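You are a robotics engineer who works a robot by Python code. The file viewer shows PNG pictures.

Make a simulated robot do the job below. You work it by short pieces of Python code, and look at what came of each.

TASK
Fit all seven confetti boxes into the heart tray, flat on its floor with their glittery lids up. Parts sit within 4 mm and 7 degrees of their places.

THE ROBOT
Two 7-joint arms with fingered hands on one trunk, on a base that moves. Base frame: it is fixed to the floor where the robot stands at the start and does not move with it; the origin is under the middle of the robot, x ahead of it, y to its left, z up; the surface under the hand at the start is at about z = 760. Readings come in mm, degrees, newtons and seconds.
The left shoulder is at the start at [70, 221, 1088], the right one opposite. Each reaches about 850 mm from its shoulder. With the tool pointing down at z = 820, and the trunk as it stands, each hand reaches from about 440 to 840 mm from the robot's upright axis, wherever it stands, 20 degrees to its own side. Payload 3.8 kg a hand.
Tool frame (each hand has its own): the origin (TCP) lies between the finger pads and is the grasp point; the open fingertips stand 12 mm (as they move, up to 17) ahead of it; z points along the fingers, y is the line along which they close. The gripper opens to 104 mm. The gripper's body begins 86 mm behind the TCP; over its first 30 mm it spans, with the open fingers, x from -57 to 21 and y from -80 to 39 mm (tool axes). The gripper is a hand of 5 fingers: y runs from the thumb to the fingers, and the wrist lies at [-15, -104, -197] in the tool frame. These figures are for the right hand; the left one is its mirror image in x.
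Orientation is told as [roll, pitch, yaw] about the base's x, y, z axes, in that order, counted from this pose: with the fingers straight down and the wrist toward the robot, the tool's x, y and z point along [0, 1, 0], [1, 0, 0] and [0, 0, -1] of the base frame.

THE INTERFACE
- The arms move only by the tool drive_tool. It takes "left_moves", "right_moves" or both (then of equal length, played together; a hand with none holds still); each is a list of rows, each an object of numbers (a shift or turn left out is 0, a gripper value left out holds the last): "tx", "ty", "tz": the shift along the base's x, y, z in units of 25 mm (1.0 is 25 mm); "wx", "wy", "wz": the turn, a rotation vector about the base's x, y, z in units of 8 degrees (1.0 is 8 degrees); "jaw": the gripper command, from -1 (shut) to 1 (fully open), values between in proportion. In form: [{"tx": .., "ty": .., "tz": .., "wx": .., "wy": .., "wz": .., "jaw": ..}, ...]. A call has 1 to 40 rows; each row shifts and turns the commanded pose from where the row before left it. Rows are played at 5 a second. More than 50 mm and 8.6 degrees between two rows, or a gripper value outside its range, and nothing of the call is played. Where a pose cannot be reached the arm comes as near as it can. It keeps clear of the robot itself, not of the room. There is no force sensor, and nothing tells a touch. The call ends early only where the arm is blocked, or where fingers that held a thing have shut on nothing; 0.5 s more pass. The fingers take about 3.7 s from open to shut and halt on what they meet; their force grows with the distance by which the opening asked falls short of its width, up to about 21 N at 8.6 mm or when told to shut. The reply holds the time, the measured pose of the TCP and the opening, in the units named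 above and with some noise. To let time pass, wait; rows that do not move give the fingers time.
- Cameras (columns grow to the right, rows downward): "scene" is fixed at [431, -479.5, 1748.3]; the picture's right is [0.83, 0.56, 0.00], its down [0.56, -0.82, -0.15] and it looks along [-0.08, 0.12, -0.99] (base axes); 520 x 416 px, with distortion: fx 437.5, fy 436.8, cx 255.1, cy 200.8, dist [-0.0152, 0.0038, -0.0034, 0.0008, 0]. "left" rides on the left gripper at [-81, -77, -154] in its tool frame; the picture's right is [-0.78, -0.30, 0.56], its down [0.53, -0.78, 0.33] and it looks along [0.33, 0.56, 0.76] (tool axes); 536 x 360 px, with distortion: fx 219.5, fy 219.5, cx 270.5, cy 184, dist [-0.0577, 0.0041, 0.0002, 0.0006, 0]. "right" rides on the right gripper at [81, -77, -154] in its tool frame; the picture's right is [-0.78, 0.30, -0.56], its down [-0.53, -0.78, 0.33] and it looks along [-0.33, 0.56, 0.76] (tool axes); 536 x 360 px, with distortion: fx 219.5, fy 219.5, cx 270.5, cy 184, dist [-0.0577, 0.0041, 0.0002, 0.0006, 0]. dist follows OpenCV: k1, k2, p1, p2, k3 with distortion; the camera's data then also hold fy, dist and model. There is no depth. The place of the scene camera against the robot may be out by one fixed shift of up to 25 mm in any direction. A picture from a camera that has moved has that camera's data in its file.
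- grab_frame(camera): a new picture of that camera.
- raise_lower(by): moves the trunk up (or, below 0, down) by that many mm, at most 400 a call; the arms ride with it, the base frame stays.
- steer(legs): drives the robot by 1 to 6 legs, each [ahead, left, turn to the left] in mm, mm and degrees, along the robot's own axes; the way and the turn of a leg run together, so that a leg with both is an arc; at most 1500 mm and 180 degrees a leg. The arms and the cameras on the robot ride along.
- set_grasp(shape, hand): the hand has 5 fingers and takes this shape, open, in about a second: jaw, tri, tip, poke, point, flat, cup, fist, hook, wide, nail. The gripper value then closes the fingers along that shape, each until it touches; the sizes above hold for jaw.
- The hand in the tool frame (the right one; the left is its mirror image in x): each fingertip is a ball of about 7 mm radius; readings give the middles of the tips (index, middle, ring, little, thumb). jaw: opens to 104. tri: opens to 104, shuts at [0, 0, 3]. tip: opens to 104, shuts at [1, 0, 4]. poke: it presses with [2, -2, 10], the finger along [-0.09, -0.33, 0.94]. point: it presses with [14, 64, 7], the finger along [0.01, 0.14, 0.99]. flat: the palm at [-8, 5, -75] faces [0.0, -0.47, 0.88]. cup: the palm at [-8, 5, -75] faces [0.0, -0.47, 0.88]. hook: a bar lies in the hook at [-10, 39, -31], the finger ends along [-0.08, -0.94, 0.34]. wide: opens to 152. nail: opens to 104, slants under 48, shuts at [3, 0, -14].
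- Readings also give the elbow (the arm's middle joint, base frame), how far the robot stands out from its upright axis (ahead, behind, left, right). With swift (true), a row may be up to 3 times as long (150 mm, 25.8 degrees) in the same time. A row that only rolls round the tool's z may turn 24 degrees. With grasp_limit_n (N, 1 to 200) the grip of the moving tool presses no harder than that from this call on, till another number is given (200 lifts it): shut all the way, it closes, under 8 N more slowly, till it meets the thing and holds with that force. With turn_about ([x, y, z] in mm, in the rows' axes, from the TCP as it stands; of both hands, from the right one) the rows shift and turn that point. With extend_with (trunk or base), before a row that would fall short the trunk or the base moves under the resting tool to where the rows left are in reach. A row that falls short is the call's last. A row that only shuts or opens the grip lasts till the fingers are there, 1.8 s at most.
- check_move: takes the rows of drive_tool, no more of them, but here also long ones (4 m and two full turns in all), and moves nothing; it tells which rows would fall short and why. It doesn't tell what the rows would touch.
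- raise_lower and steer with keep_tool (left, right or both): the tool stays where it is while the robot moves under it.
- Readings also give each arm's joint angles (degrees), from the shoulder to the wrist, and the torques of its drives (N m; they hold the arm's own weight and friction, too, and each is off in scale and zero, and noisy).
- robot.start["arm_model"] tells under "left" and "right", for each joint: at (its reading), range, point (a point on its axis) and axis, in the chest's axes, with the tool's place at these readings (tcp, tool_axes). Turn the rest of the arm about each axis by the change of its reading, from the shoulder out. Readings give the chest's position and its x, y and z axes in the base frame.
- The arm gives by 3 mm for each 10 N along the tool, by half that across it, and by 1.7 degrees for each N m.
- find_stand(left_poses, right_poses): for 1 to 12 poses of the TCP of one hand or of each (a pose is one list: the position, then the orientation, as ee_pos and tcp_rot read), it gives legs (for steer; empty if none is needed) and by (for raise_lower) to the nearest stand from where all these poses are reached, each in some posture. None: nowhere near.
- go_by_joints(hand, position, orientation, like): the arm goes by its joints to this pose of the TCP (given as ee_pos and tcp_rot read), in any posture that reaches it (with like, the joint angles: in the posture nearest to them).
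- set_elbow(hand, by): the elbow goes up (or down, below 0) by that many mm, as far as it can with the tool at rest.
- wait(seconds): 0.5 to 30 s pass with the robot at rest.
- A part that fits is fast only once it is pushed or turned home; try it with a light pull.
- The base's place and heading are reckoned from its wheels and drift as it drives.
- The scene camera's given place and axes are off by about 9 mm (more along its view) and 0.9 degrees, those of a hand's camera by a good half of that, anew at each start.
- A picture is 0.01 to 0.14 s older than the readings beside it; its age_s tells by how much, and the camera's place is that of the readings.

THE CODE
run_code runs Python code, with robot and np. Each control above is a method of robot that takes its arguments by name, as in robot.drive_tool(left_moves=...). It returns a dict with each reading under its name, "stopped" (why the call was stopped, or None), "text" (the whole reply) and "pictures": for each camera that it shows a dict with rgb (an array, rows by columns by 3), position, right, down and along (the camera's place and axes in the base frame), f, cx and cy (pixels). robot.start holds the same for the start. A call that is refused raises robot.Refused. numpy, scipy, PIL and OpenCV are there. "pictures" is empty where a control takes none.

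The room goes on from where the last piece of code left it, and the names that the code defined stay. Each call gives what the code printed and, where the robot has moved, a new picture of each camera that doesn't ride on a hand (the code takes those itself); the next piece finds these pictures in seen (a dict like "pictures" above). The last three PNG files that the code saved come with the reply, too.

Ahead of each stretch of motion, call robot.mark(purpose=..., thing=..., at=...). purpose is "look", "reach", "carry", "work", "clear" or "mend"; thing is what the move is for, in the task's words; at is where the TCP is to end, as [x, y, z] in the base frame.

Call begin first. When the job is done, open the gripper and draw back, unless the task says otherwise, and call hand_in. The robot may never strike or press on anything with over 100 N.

Request:
begin()

```text
The code runs in /workdir/runs/start0.
time_s: 0.0
left_ee_pos: [494.4, -55.4, 1017.3]
left_tcp_rot: [0.1, 0.0, 0.0]
left_gripper_width: 103.7
left_shape: jaw
left_fingertips: [[-5.7, 57.7, 3.3], [10.2, 58.7, 3.7], [28.0, 59.8, -0.1], [42.6, 57.5, -18.8], [-0.1, -59.1, 1.6]]
left_joint angles: [90.2, 8.2, -57.7, 103.2, 42.6, -115.2, 69.3]
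left_joint torques: [17.4, -1.12, 8.76, 3.0, -0.47, 0.56, -0.13]
left_elbow: [359.0, 235.7, 1044.2]
right_ee_pos: [384.4, -407.6, 1084.2]
right_tcp_rot: [0.1, 0.0, 0.1]
right_gripper_width: 103.7
right_shape: jaw
right_fingertips: [[6.0, 58.6, 3.3], [-11.0, 58.8, 3.3], [-27.9, 58.3, 0.4], [-42.6, 57.0, -19.4], [-0.3, -60.4, 1.7]]
right_joint angles: [64.0, 125.5, -28.6, 122.9, 115.5, -64.4, 13.4]
right_joint torques: [2.14, 6.37, 6.55, -3.94, -0.12, 0.69, -0.01]
right_elbow: [-36.4, -466.3, 1208.0]
trunk travel left (down, up): [-172.0, 284.0]
robot x, y, heading: [1.8, 0.7, -0.2]
stands out: [570.0, 316.0, 304.0, 539.0]
chest position: [31.2, 0.0, 1096.2]
chest axes: [[0.9776, 0.0, -0.2105], [0.0, 1.0, 0.0001], [0.2105, -0.0001, 0.9776]]
at 0 s; pictures: scene
```

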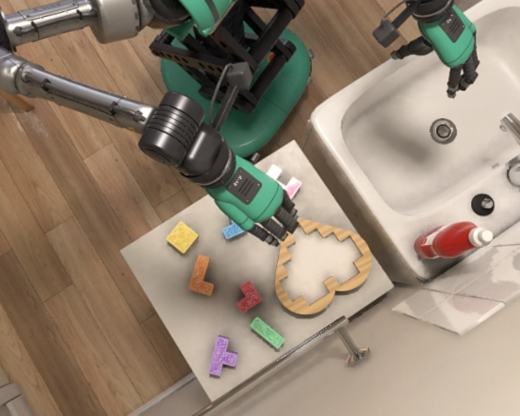

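```python
from PIL import Image
import cv2, json
print(robot.start.keys())
for k,v in robot.start.items():
    if k not in('pictures','text'): print(k,v)
P={}
for c in ['scene','left','right']:
    r=robot.grab_frame(camera=c)
    p=r['pictures'][c];P[c]=p
    print(c,{k:v for k,v in p.items() if k!='rgb'})
    im=Image.fromarray(p['rgb']); im=im.resize((im.width*3,im.height*3),Image.LANCZOS); im.save(f'{c}0.png')
```

```text
dict_keys(['stopped', 'text', 'time_s', 'left_ee_pos', 'left_tcp_rot', 'left_gripper_width', 'left_shape', 'left_fingertips', 'left_joint angles', 'left_joint torques', 'left_elbow', 'right_ee_pos', 'right_tcp_rot', 'right_gripper_width', 'right_shape', 'right_fingertips', 'right_joint angles', 'right_joint torques', 'right_elbow', 'trunk travel left (down, up)', 'robot x, y, heading', 'stands out', 'chest position', 'chest axes', 'pictures', 'arm_model'])
stopped None
time_s 0.0
left_ee_pos [494.4, -55.4, 1017.3]
left_tcp_rot [0.1, 0.0, 0.0]
left_gripper_width 103.7
left_shape jaw
left_fingertips [[-5.7, 57.7, 3.3], [10.2, 58.7, 3.7], [28.0, 59.8, -0.1], [42.6, 57.5, -18.8], [-0.1, -59.1, 1.6]]
left_joint angles [90.2, 8.2, -57.7, 103.2, 42.6, -115.2, 69.3]
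left_joint torques [17.4, -1.12, 8.76, 3.0, -0.47, 0.56, -0.13]
left_elbow [359.0, 235.7, 1044.2]
right_ee_pos [384.4, -407.6, 1084.2]
right_tcp_rot [0.1, 0.0, 0.1]
right_gripper_width 103.7
right_shape jaw
right_fingertips [[6.0, 58.6, 3.3], [-11.0, 58.8, 3.3], [-27.9, 58.3, 0.4], [-42.6, 57.0, -19.4], [-0.3, -60.4, 1.7]]
right_joint angles [64.0, 125.5, -28.6, 122.9, 115.5, -64.4, 13.4]
right_joint torques [2.14, 6.37, 6.55, -3.94, -0.12, 0.69, -0.01]
right_elbow [-36.4, -466.3, 1208.0]
trunk travel left (down, up) [-172.0, 284.0]
robot x, y, heading [1.8, 0.7, -0.2]
stands out [570.0, 316.0, 304.0, 539.0]
chest position [31.2, 0.0, 1096.2]
chest axes [[0.9776, 0.0, -0.2105], [0.0, 1.0, 0.0001], [0.2105, -0.0001, 0.9776]]
arm_model {'left': {'at': [90.23, 8.16, -57.66, 103.21, 42.59, -115.17, 69.28], 'range': [[-66.0, 170.0], [-23.0, 147.0], [-147.0, 147.0], [2.0, 144.0], [-164.0, 164.0], [-115.0, 115.0], [-172.0, 172.0]], 'point': [[39.7, 152.2, 0.2], [39.7, 221.2, 0.2], [126.4, 233.7, 0.6], [332.2, 237.9, 17.3], [349.8, 147.5, 75.6], [324.9, -41.3, 191.7], [366.5, -41.3, 155.7]], 'axis': [[0.0, -1.0, 0.0001], [-0.0043, 0.0001, 1.0], [-0.9899, -0.1418, -0.0042], [0.0795, -0.5297, -0.8445], [0.1117, 0.8465, -0.5205], [-0.6118, -0.3541, -0.7073], [-0.7562, -0.0003, 0.6543]], 'slides': [False, False, False, False, False, False, False], 'tcp': [468.5, -56.3, 20.8], 'tool_axes': [[-0.0004, 1.0, -0.0001], [0.9777, 0.0005, 0.2102], [0.2102, 0.0, -0.9777]]}, 'right': {'at': [63.97, 125.49, -28.6, 122.9, 115.54, -64.37, 13.4], 'range': [[-66.0, 170.0], [-23.0, 147.0], [-147.0, 147.0], [2.0, 144.0], [-164.0, 164.0], [-115.0, 115.0], [-172.0, 172.0]], 'point': [[39.7, -152.0, 0.2], [39.7, -221.0, 0.2], [-6.0, -292.3, 22.6], [-90.9, -467.0, 92.9], [2.5, -469.7, 149.1], [203.4, -423.1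, 234.0], [245.0, -423.1, 198.0]], 'axis': [[0.0, -1.0, 0.0001], [-0.4386, -0.0001, -0.8987], [-0.5217, -0.8142, 0.2547], [-0.4325, 0.5098, 0.7437], [0.9008, 0.209, 0.3806], [0.1517, -0.9728, 0.1752], [0.7564, 0.0001, -0.6541]], 'slides': [False, False, False, False, False, False, False], 'tcp': [347.0, -408.1, 63.1], 'tool_axes': [[-0.0001, 1.0, 0.0001], [0.9776, 0.0, 0.2105], [0.2105, 0.0001, -0.9776]]}}
scene {'position': array([ 431. , -479.5, 1748.3]), 'right': array([0.826 , 0.5637, 0.    ]), 'down': array([ 0.5577, -0.8172, -0.1453]), 'along': array([-0.0819,  0.12  , -0.9894]), 'f': 437.5, 'cx': 255.1, 'cy': 200.8, 'fy': 436.8, 'dist': array([-0.0152,  0.0038, -0.0034,  0.0008,  0.    ]), 'model': 'radial', 'age_s': 0.057}
left {'position': array([ 417. , -137.6, 1171.6]), 'right': array([-0.2964, -0.777 , -0.5554]), 'down': array([-0.777 ,  0.5343, -0.3329]), 'along': array([ 0.5554,  0.3328, -0.7621]), 'f': 219.5, 'cx': 270.5, 'cy': 184.0, 'fy': 219.5, 'dist': array([-0.0577,  0.0041,  0.0002,  0.0006,  0.    ]), 'model': 'radial', 'age_s': 0.025}
right {'position': array([ 307.4, -328. , 1238.7]), 'right': array([ 0.296 , -0.7766,  0.5561]), 'down': array([-0.7774, -0.5341, -0.3322]), 'along': array([ 0.555 , -0.334 , -0.7619]), 'f': 219.5, 'cx': 270.5, 'cy': 184.0, 'fy': 219.5, 'dist': array([-0.0577,  0.0041,  0.0002,  0.0006,  0.    ]), 'model': 'radial', 'age_s': 0.032}
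at 0 s; pictures: scene0.png, left0.png, right0.png
```

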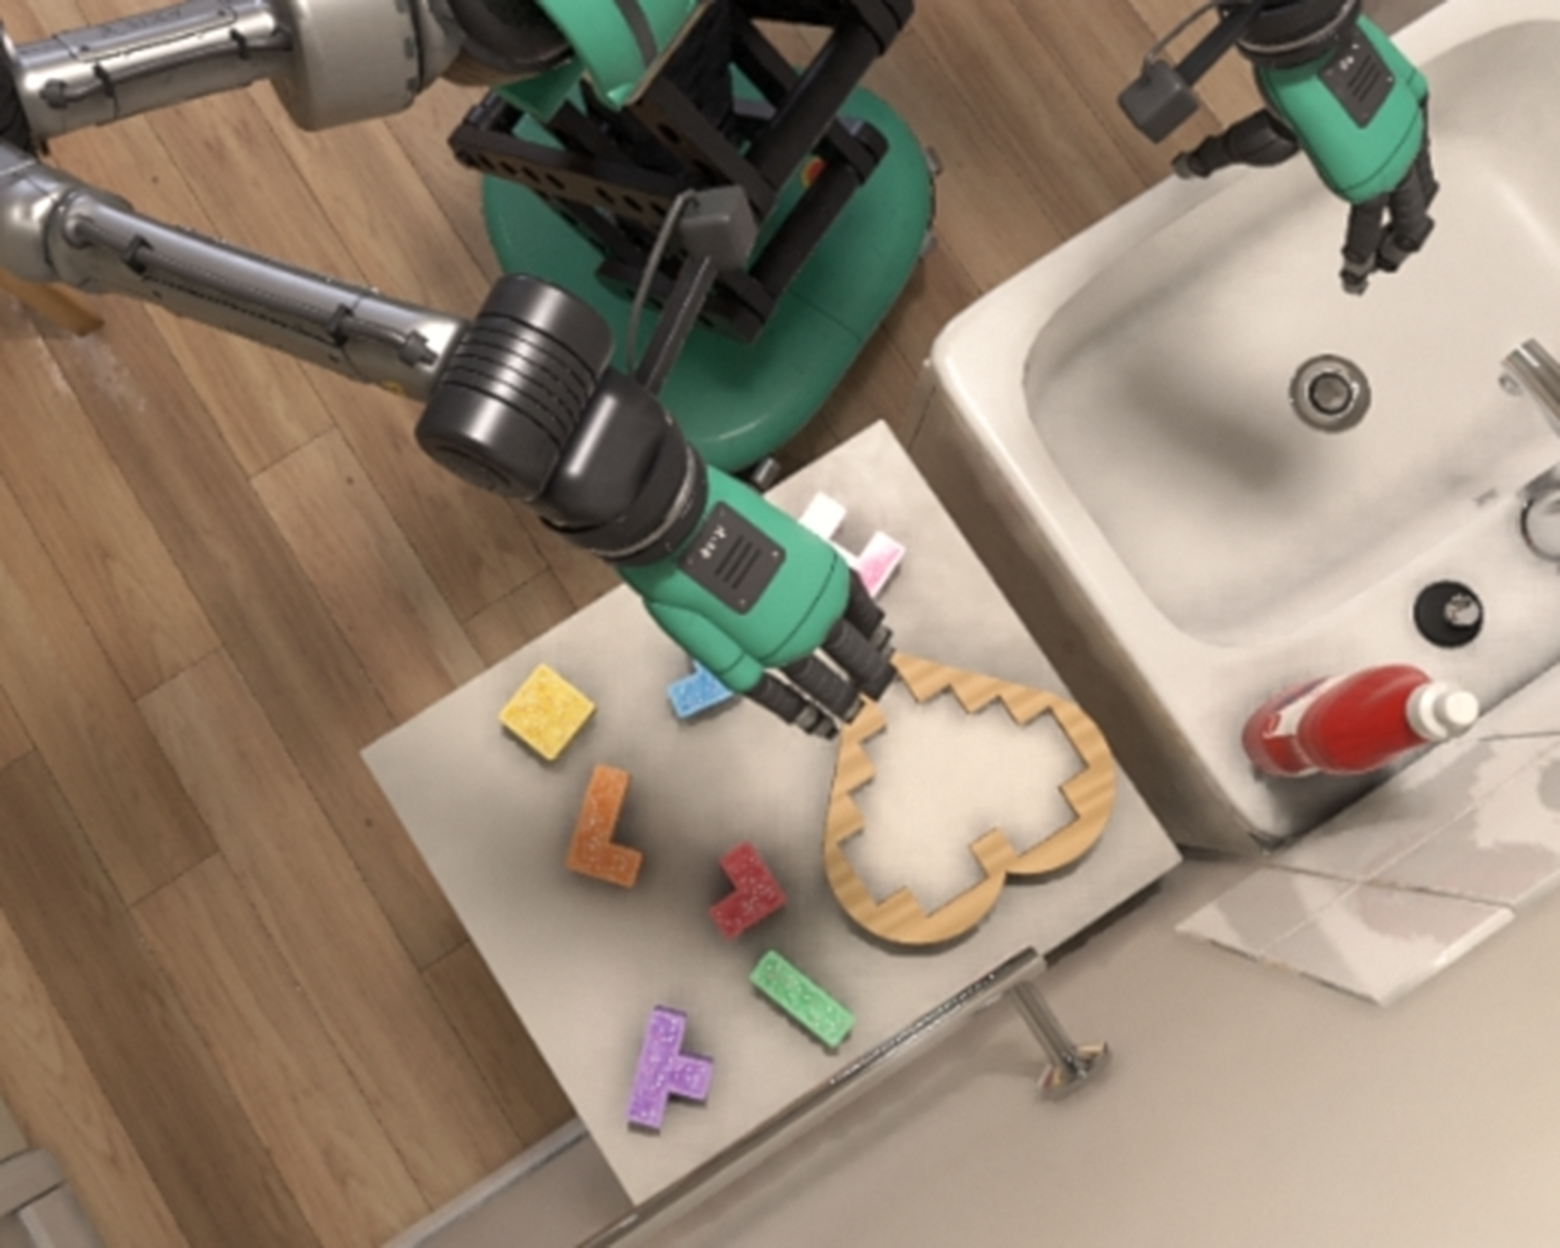

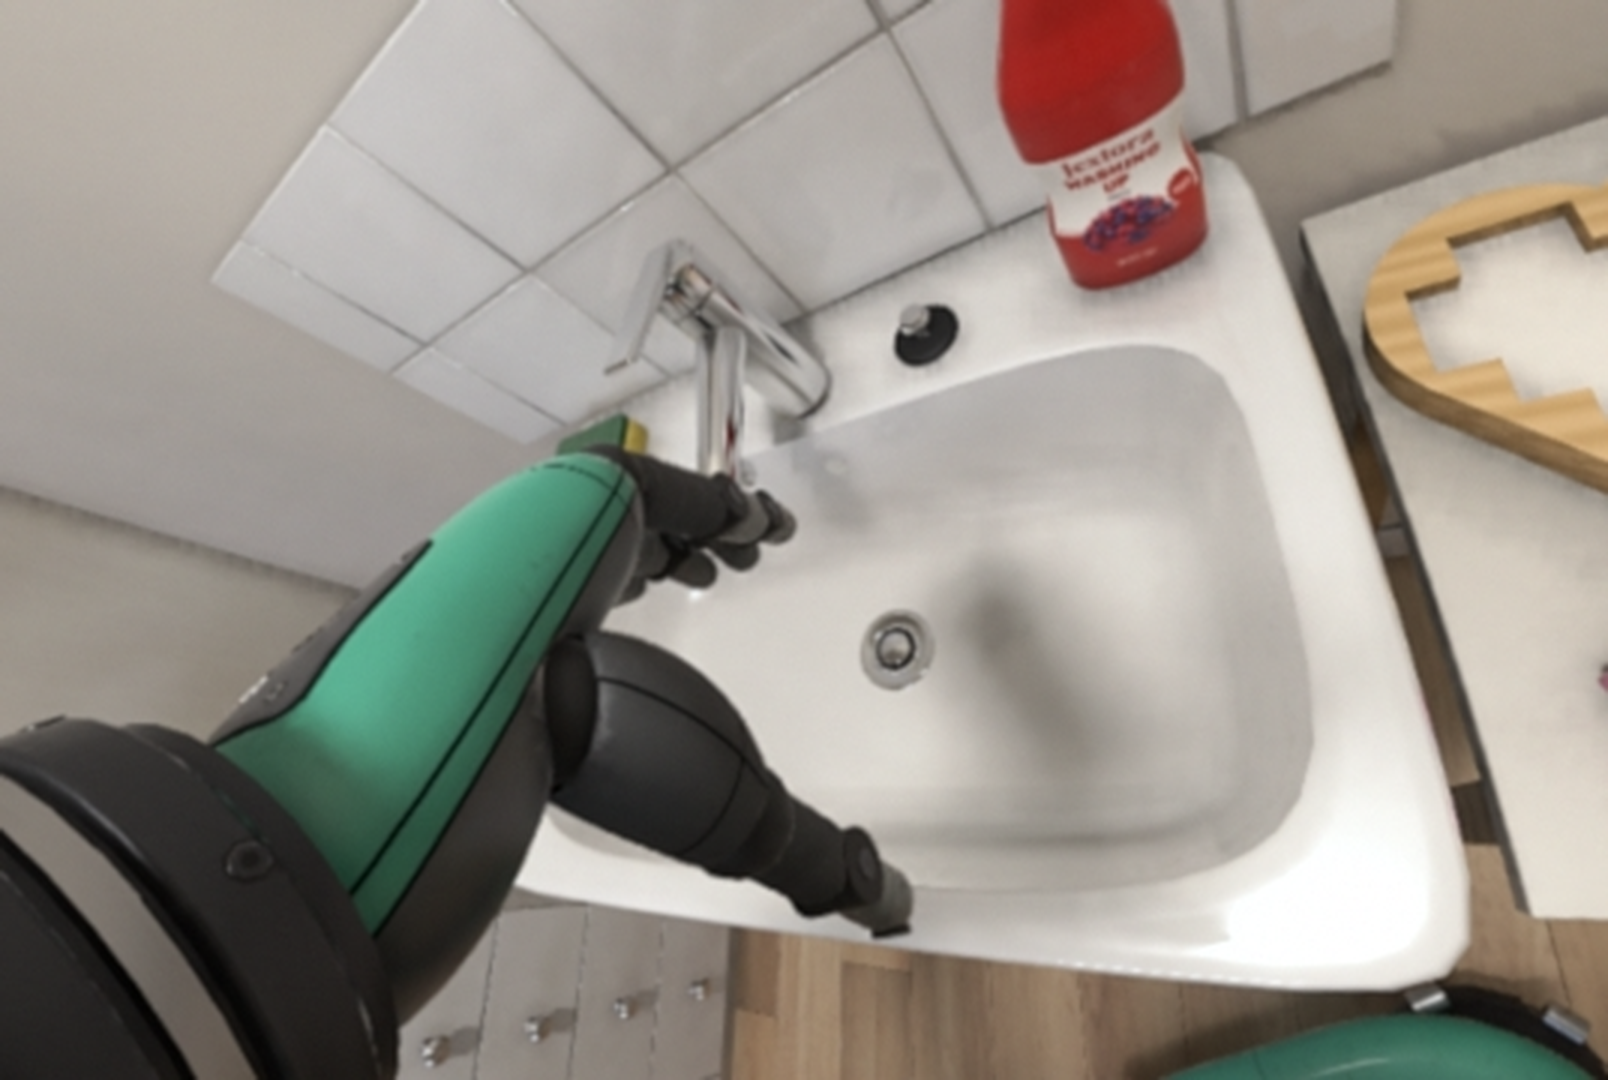

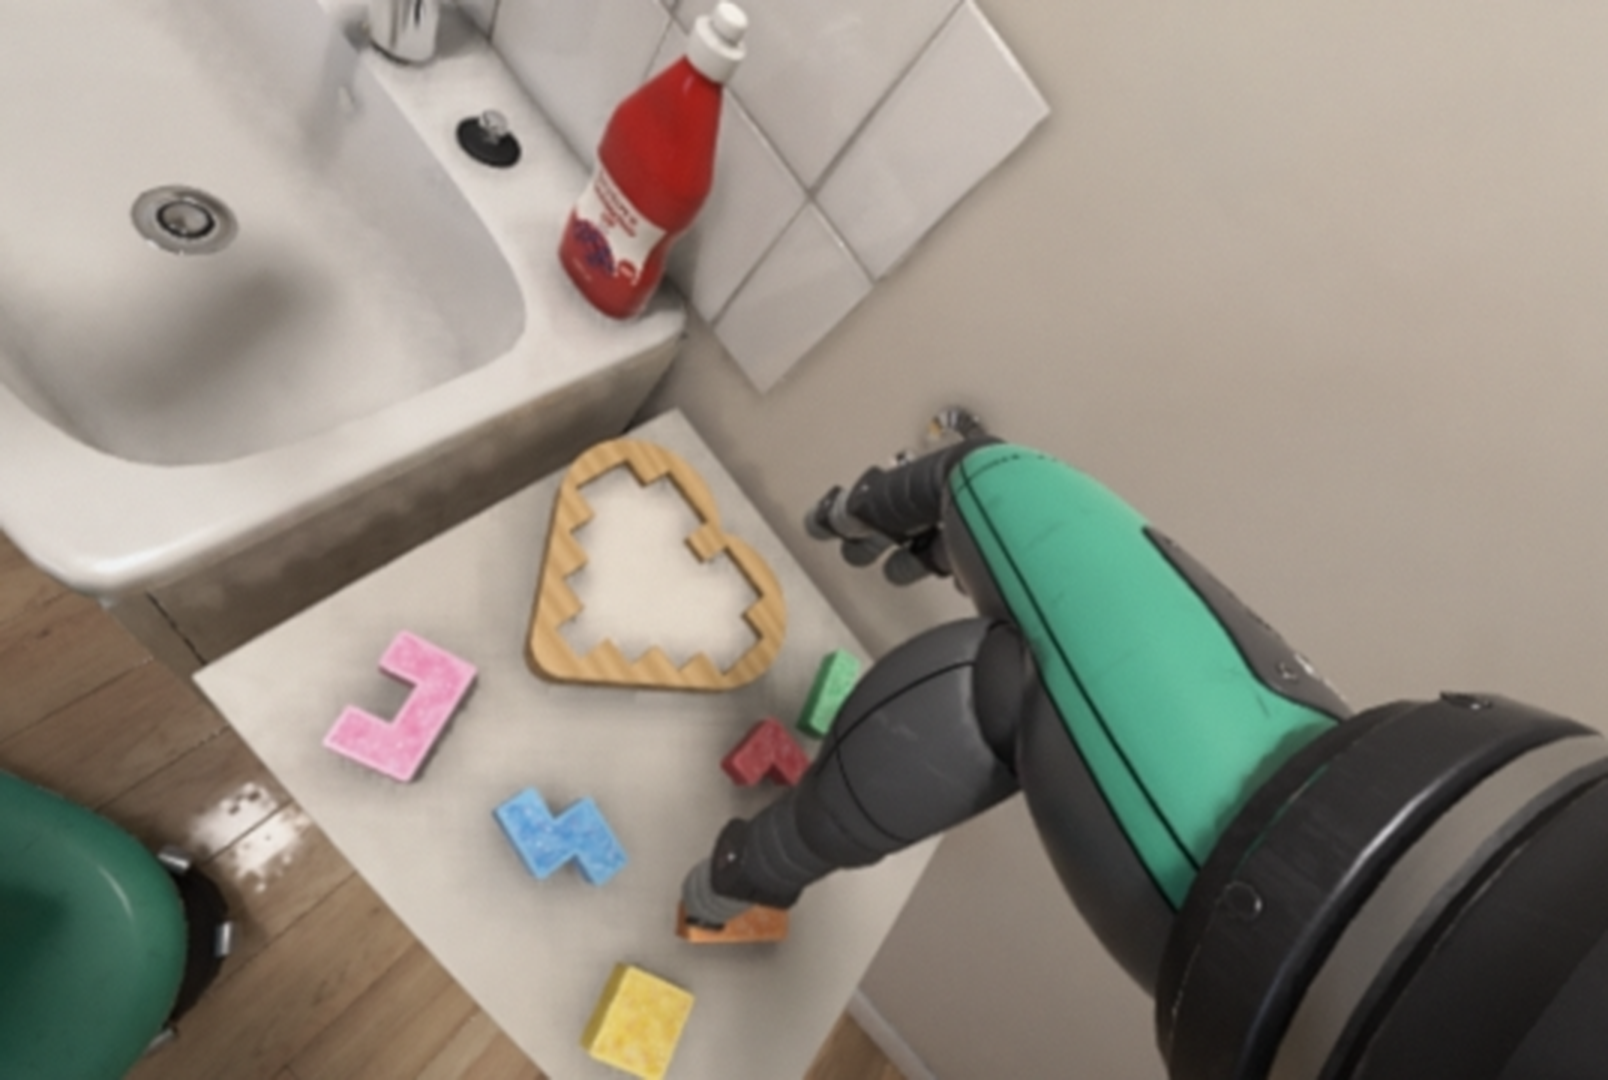

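```python
def camM(p):
    K=np.array([[p['f'],0,p['cx']],[0,p.get('fy',p['f']),p['cy']],[0,0,1]])
    R=np.array([p['right'],p['down'],p['along']],float)
    U,_,Vt=np.linalg.svd(R);R=U@Vt
    return K,np.array(p['dist'],float),R,np.array(p['position'],float)
def proj(p,X):
    K,D,R,t=camM(p)
    X=np.asarray(X,float);sh=X.shape
    c=(X.reshape(-1,3)-t)@R.T
    x=c[:,0]/c[:,2];y=c[:,1]/c[:,2];r2=x*x+y*y
    k=1+D[0]*r2+D[1]*r2**2+D[4]*r2**3
    xd=x*k+2*D[2]*x*y+D[3]*(r2+2*x*x);yd=y*k+D[2]*(r2+2*y*y)+2*D[3]*x*y
    uv=np.stack([K[0,0]*xd+K[0,2],K[1,1]*yd+K[1,2]],1)
    uv[c[:,2]<=1]=-1e4
    return uv.reshape(sh[:-1]+(2,))
def ray(p,uv):
    K,D,R,t=camM(p)
    uv=np.asarray(uv,float).reshape(-1,1,2)
    n=cv2.undistortPointsIter(uv,K,D,None,None,(3,50,1e-9)).reshape(-1,2)
    d=np.c_[n,np.ones(len(n))]@R
    return t,d/np.linalg.norm(d,axis=1,keepdims=True)
def back(p,uv,z):
    t,d=ray(p,uv)
    return t+d*((z-t[2])/d[:,2])[:,None]
def grab(c,n=6):
    ims=[];ps=[]
    for i in range(n):
        r=robot.grab_frame(camera=c);p=r['pictures'][c];ims.append(p['rgb'].astype(np.float32));ps.append(p)
    q=dict(p);q['rgb']=np.mean(ims,0)
    for k in('position','right','down','along'): q[k]=np.mean([a[k] for a in ps],0)
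    q['read']={k:v for k,v in r.items() if k not in('pictures','text')}
    return q
def top(p,z,x0,x1,y0,y1,s=3,grid=True,step=50):
    # image: up = +x, left = +y
    xs=np.arange(x1,x0,-1/s);ys=np.arange(y1,y0,-1/s)
    X,Y=np.meshgrid(xs,ys,indexing='ij')
    uv=proj(p,np.stack([X,Y,np.full_like(X,z)],-1)).astype(np.float32)
    im=cv2.remap(p['rgb'].astype(np.float32),uv[...,0],uv[...,1],cv2.INTER_CUBIC)
    im=np.clip(im,0,255).astype(np.uint8).copy()
    if grid:
        for x in np.arange(np.ceil(x0/step)*step,x1,step):
            r=int((x1-x)*s);cv2.line(im,(0,r),(12,r),(0,0,255),1);cv2.putText(im,str(int(x)),(14,r+4),0,0.45,(0,0,255),1)
            for y in np.arange(np.ceil(y0/step)*step,y1,step):
                c=int((y1-y)*s);cv2.drawMarker(im,(c,r),(0,0,255),cv2.MARKER_CROSS,6,1)
        for y in np.arange(np.ceil(y0/step)*step,y1,step):
            c=int((y1-y)*s);cv2.putText(im,str(int(y)),(c-18,14),0,0.45,(0,0,255),1)
    return im
def save(im,n): Image.fromarray(np.clip(im,0,255).astype(np.uint8)).save(n)
S0=grab('scene',10);R0=grab('right',10);L0=grab('left',10)
print(S0['read']['time_s'])
save(top(S0,775,250,720,-730,-230,2.5),'a.png')
save(top(R0,775,250,720,-730,-230,2.5),'b.png')
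save(top(L0,775,250,720,-730,-230,2.5),'c.png')
```

```text
Traceback (most recent call last):
  File "code2", line 51, in <module>
    print(S0['read']['time_s'])
          ~~~~~~~~~~^^^^^^^^^^
KeyError: 'time_s'
at 0 s; pictures: none, as the robot has not moved
```

```python
print(S0['read'])
save(top(S0,775,250,720,-730,-230,2.5),'a.png')
save(top(R0,775,250,720,-730,-230,2.5),'b.png')
save(top(L0,775,250,720,-730,-230,2.5),'c.png')
```

```text
{'stopped': None, 'taken': ''}
at 0 s; pictures: a.png, b.png, c.png
```

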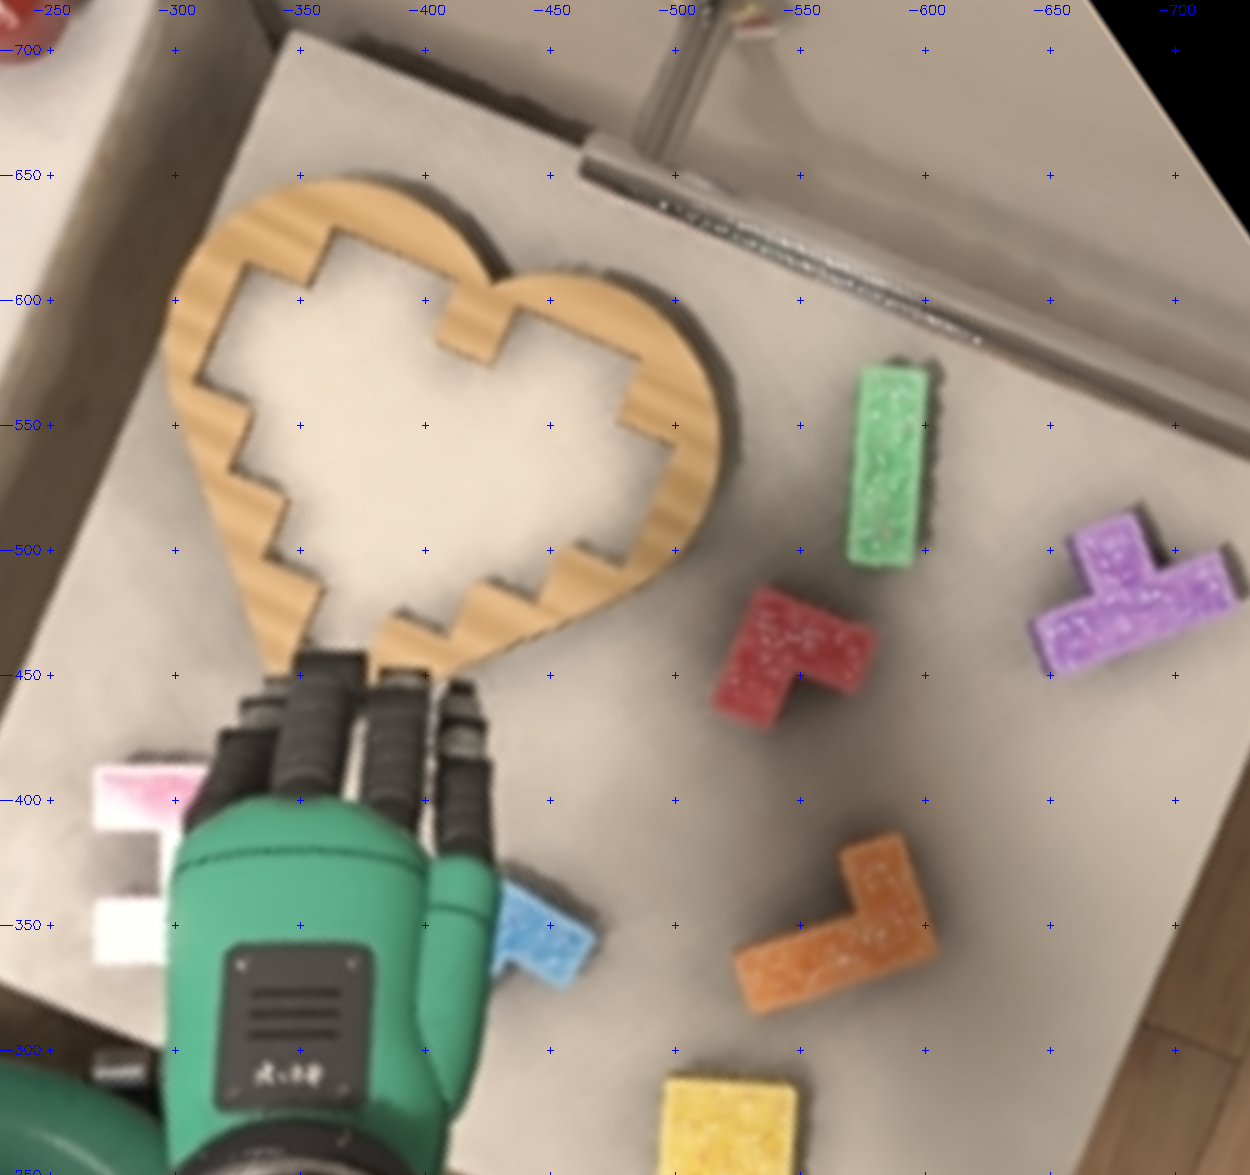

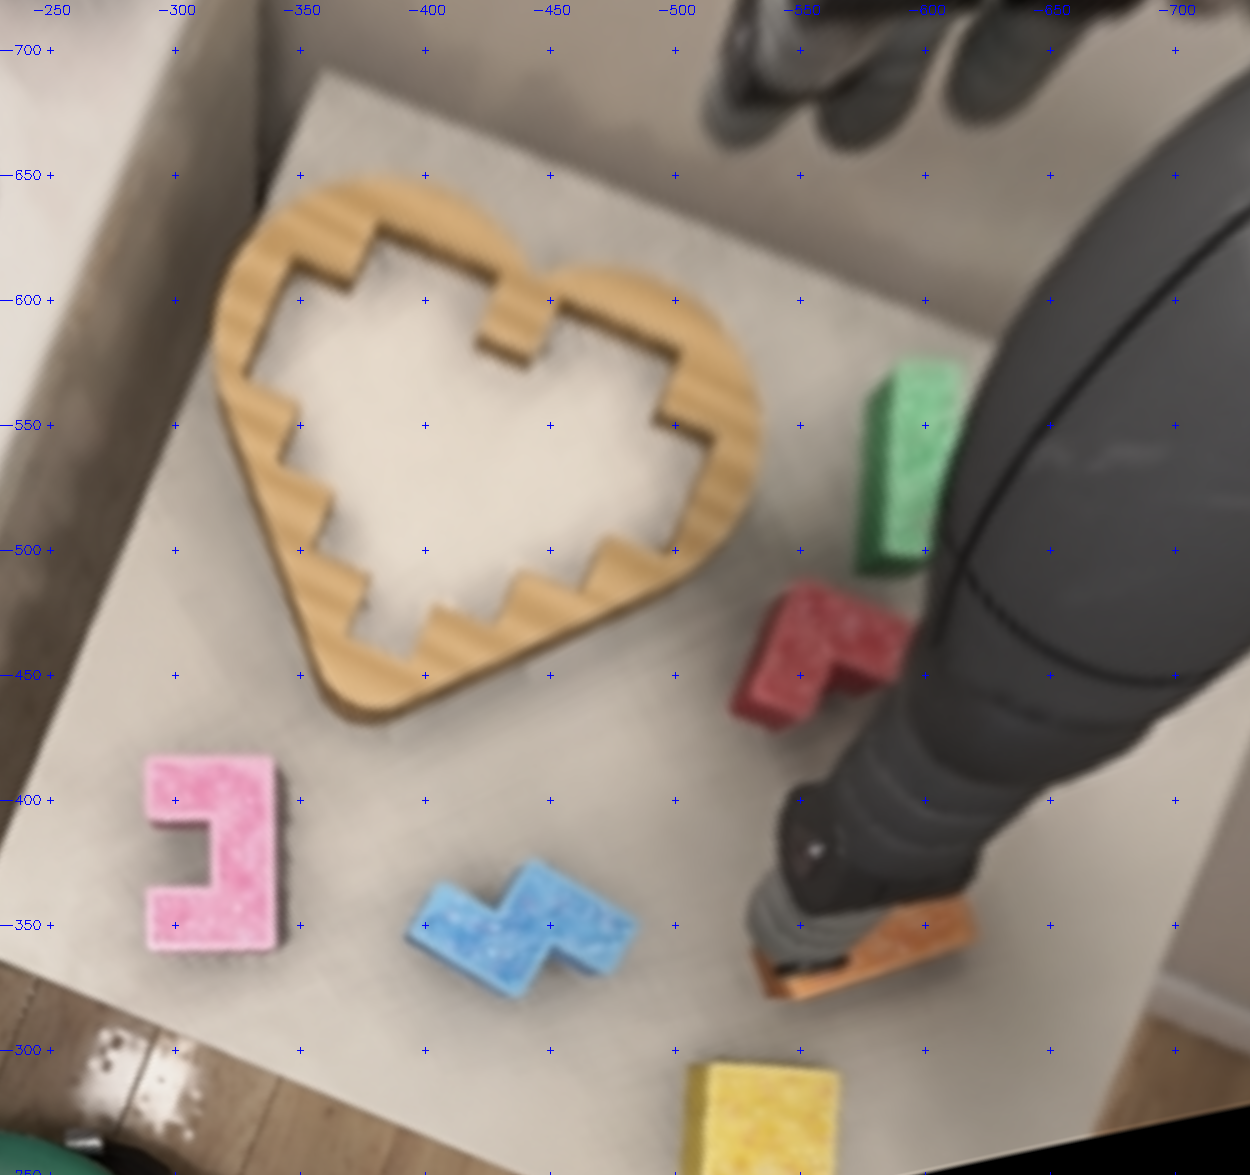

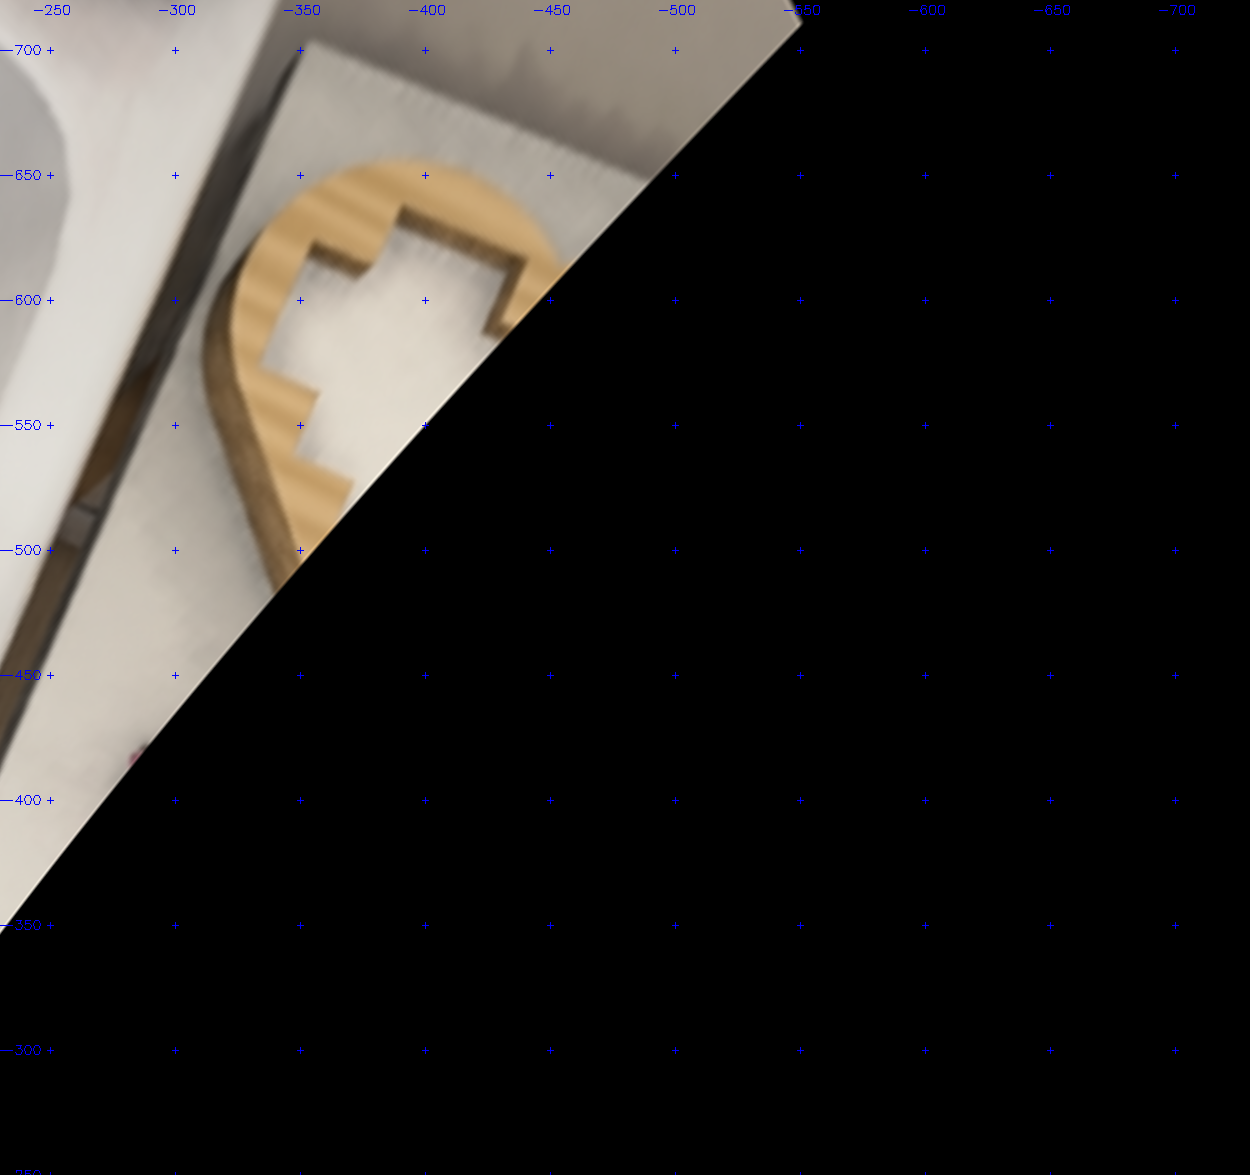

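```python
# tray cells (u right, v up(away from robot)); v=0 tip
heart=set([(3,0)]+[(u,1) for u in range(2,5)]+[(u,2) for u in range(1,6)]+[(u,v) for u in range(7) for v in(3,4)]+[(1,5),(2,5),(4,5),(5,5)])
shapes={'U':[(0,0),(1,0),(2,0),(0,1),(2,1)],'S':[(0,0),(1,0),(1,1),(2,1)],'O':[(0,0),(1,0),(0,1),(1,1)],'L':[(0,0),(1,0),(2,0),(2,1)],'V':[(0,0),(1,0),(0,1)],'I':[(0,0),(1,0),(2,0)],'T':[(0,0),(1,0),(2,0),(1,1)]}
def rotc(c,k):
    for i in range(k): c=[(-v,u) for u,v in c]
    return c
pl={}
for n,c in shapes.items():
    s=set()
    for k in range(4):
        r=rotc(c,k)
        for du in range(-3,10):
            for dv in range(-3,10):
                f=frozenset((u+du,v+dv) for u,v in r)
                if f<=heart: s.add(f)
    pl[n]=s
sols=[]
def rec(free,left,cur):
    if not left: sols.append(dict(cur));return
    c=min(free,key=lambda a:(a[1],a[0]))
    for n in left:
        for f in pl[n]:
            if c in f and f<=free:
                cur[n]=f;rec(free-f,left-{n},cur);del cur[n]
rec(frozenset(heart),set(shapes),{})
def show(s):
    return [''.join(next((n for n in s if (u,v) in s[n]),'.') for u in range(7)) for v in range(5,-1,-1)]
sols.sort(key=show)
print(len(sols))
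for i in range(0,len(sols),10):
    print('   '.join(f'{j:<7}' for j in range(i,min(i+10,len(sols)))))
    for r in zip(*[show(s) for s in sols[i:i+10]]): print('   '.join(r))
    print()
def crop(p,u0,u1,v0,v1,s):
    return cv2.resize(p['rgb'][v0:v1,u0:u1],None,fx=s,fy=s,interpolation=cv2.INTER_CUBIC)
save(crop(S0,150,400,190,400,6),'a.png')
save(crop(R0,90,340,120,360,6),'b.png')
```

```text
1
0      
.VU.US.
VVUUUSS
IIILOOS
.LLLOO.
..TTT..
...T...
at 0 s; pictures: a.png, b.png
```

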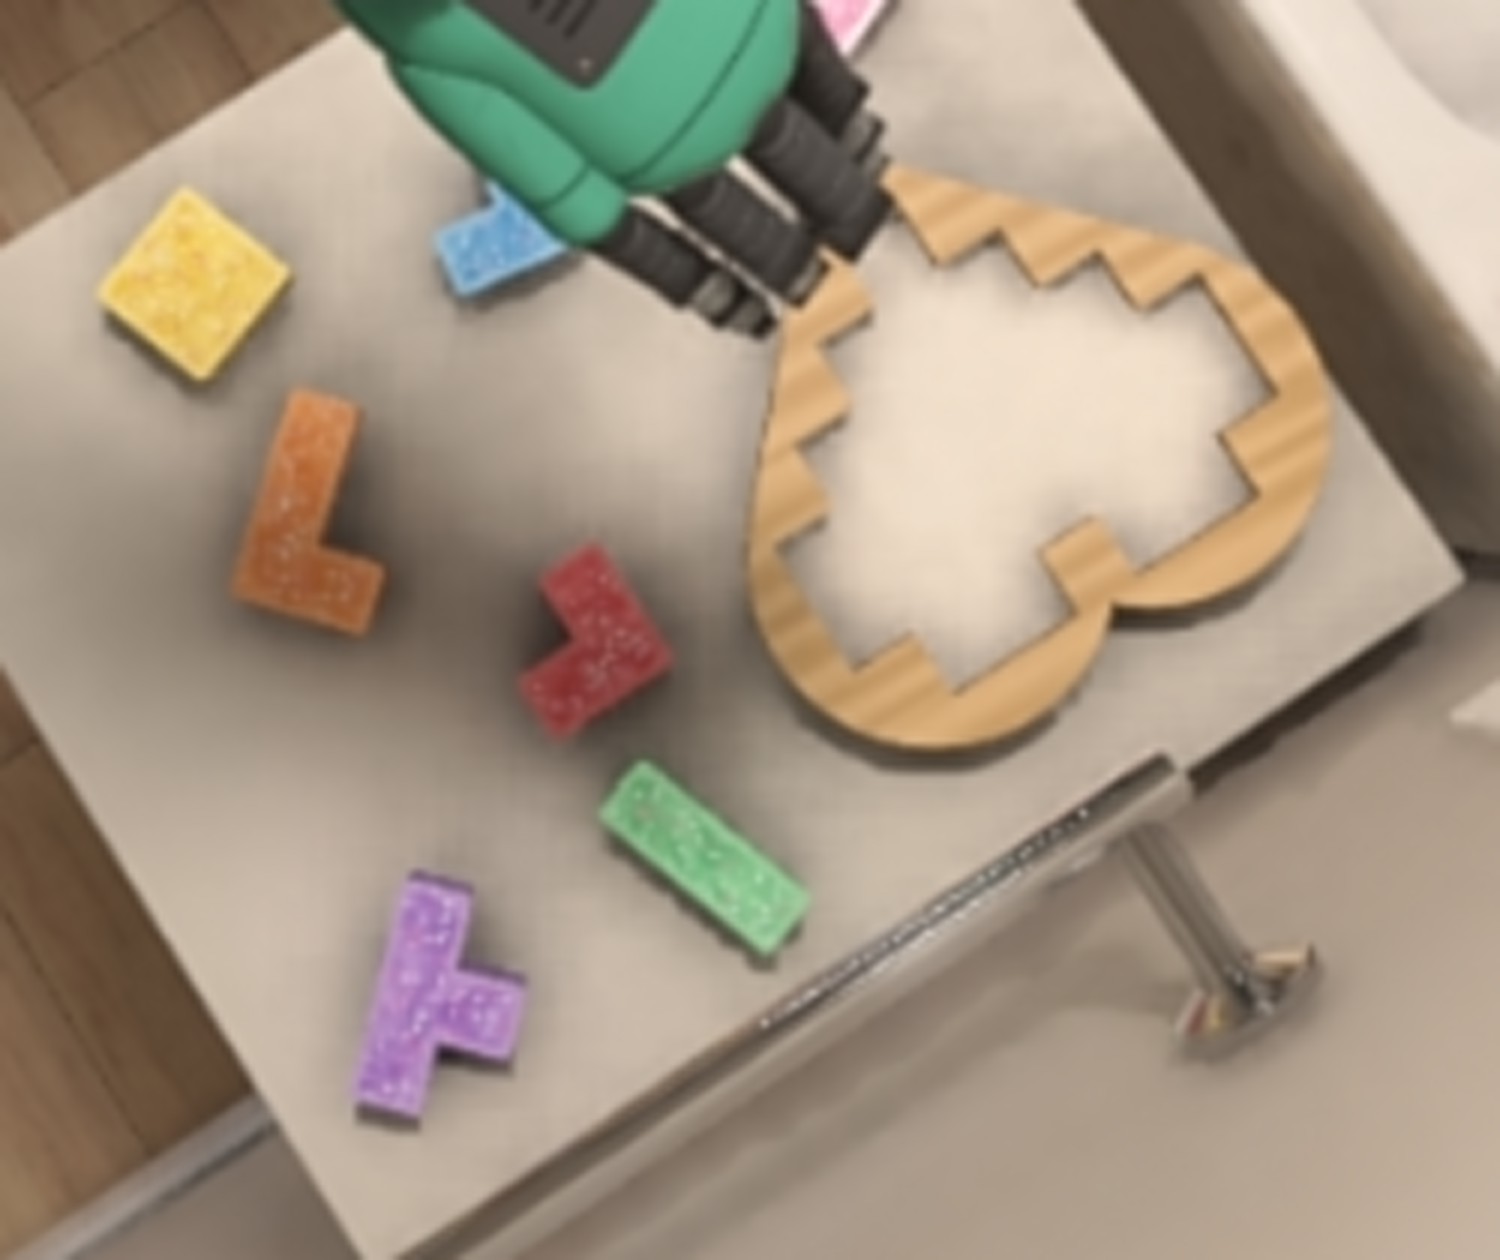

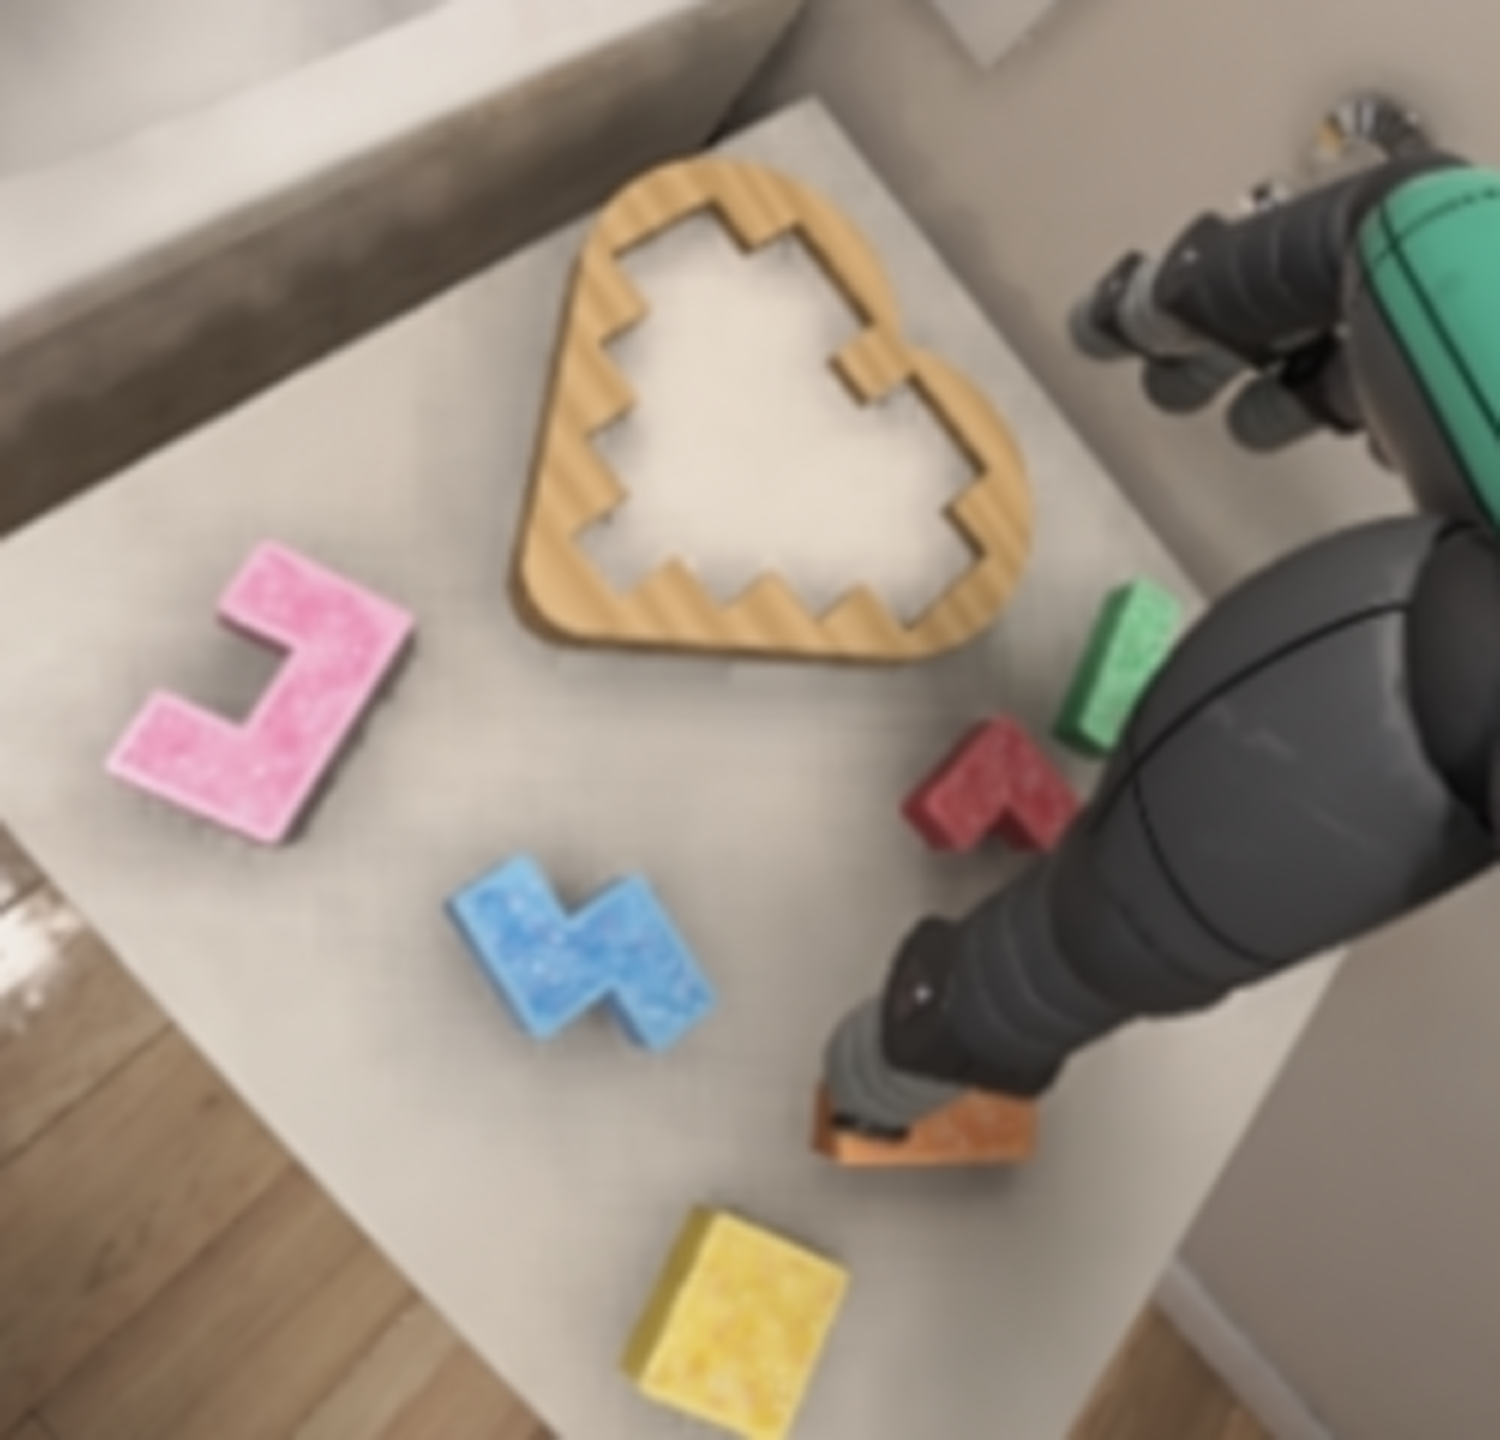

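```python
from scipy.spatial.transform import Rotation as Rot
from scipy.optimize import least_squares
from scipy.ndimage import map_coordinates, gaussian_filter1d
sol=sols[0]
def outline(cells):
    E={}
    for u,v in cells:
        c=[(u-.5,v-.5),(u+.5,v-.5),(u+.5,v+.5),(u-.5,v+.5)]
        for i,(du,dv) in enumerate([(0,-1),(1,0),(0,1),(-1,0)]):
            if (u+du,v+dv) not in cells: E[c[i]]=c[(i+1)%4]
    s=min(E);pts=[s];p=E[s]
    while p!=s: pts.append(p);p=E[p]
    pts=np.array(pts);out=[];nr=[]
    for i in range(len(pts)):
        a=pts[i]-pts[i-1];b=pts[(i+1)%len(pts)]-pts[i]
        if abs(a[0]*b[1]-a[1]*b[0])>.1:
            out.append(pts[i]);nr.append(np.array([a[1],-a[0]])+np.array([b[1],-b[0]]))
    return np.array(out),np.array(nr)
cells={n:set(sol[n]) for n in sol};cells['H']=heart
cen={n:np.mean(list(cells[n]),0) for n in cells};cen['H']=np.array([3.,3.])
OUT={n:outline(cells[n]) for n in cells}
def local(n,c,off):
    o,nr=OUT[n];return (o-cen[n])*c+nr*off
def R2(th): # th: heading of v axis (deg); columns u,v,z
    t=np.radians(th);return np.array([[np.sin(t),np.cos(t),0],[-np.cos(t),np.sin(t),0],[0,0,1]])
def poly(n,pose,c,off,z):
    l=local(n,c,off);return np.c_[l,np.zeros(len(l))]@R2(pose[2]).T+[pose[0],pose[1],z]
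def draw(im,pts,x1,y1,s,col):
    q=np.c_[(y1-pts[:,1])*s,(x1-pts[:,0])*s]
    cv2.polylines(im,[np.round(q*16).astype(np.int32)],True,col,1,cv2.LINE_AA,4)
iniS={'H':(544,-402,-22),'I':(533,-585,-4-90),'V':(461,-546,158),'T':(480,-681,-160),'L':(346,-570,19),'O':(262,-521,-3)}
iniR={'H':(545,-419,-22),'U':(379,-317,90),'S':(349,-440,60),'O':(267,-538,-3),'V':(464,-562,158),'I':(537,-599,-94),'L':(350,-586,19)}
for p,ini,fn in((S0,iniS,'a.png'),(R0,iniR,'b.png')):
    im=top(p,775,200,720,-750,-230,2.5)
    for n in ini: draw(im,poly(n,ini[n],25.6,1 if n=='H' else 0,775),720,-230,2.5,(0,0,0))
    save(im,fn)
```

```text
at 0 s; pictures: a.png, b.png
```

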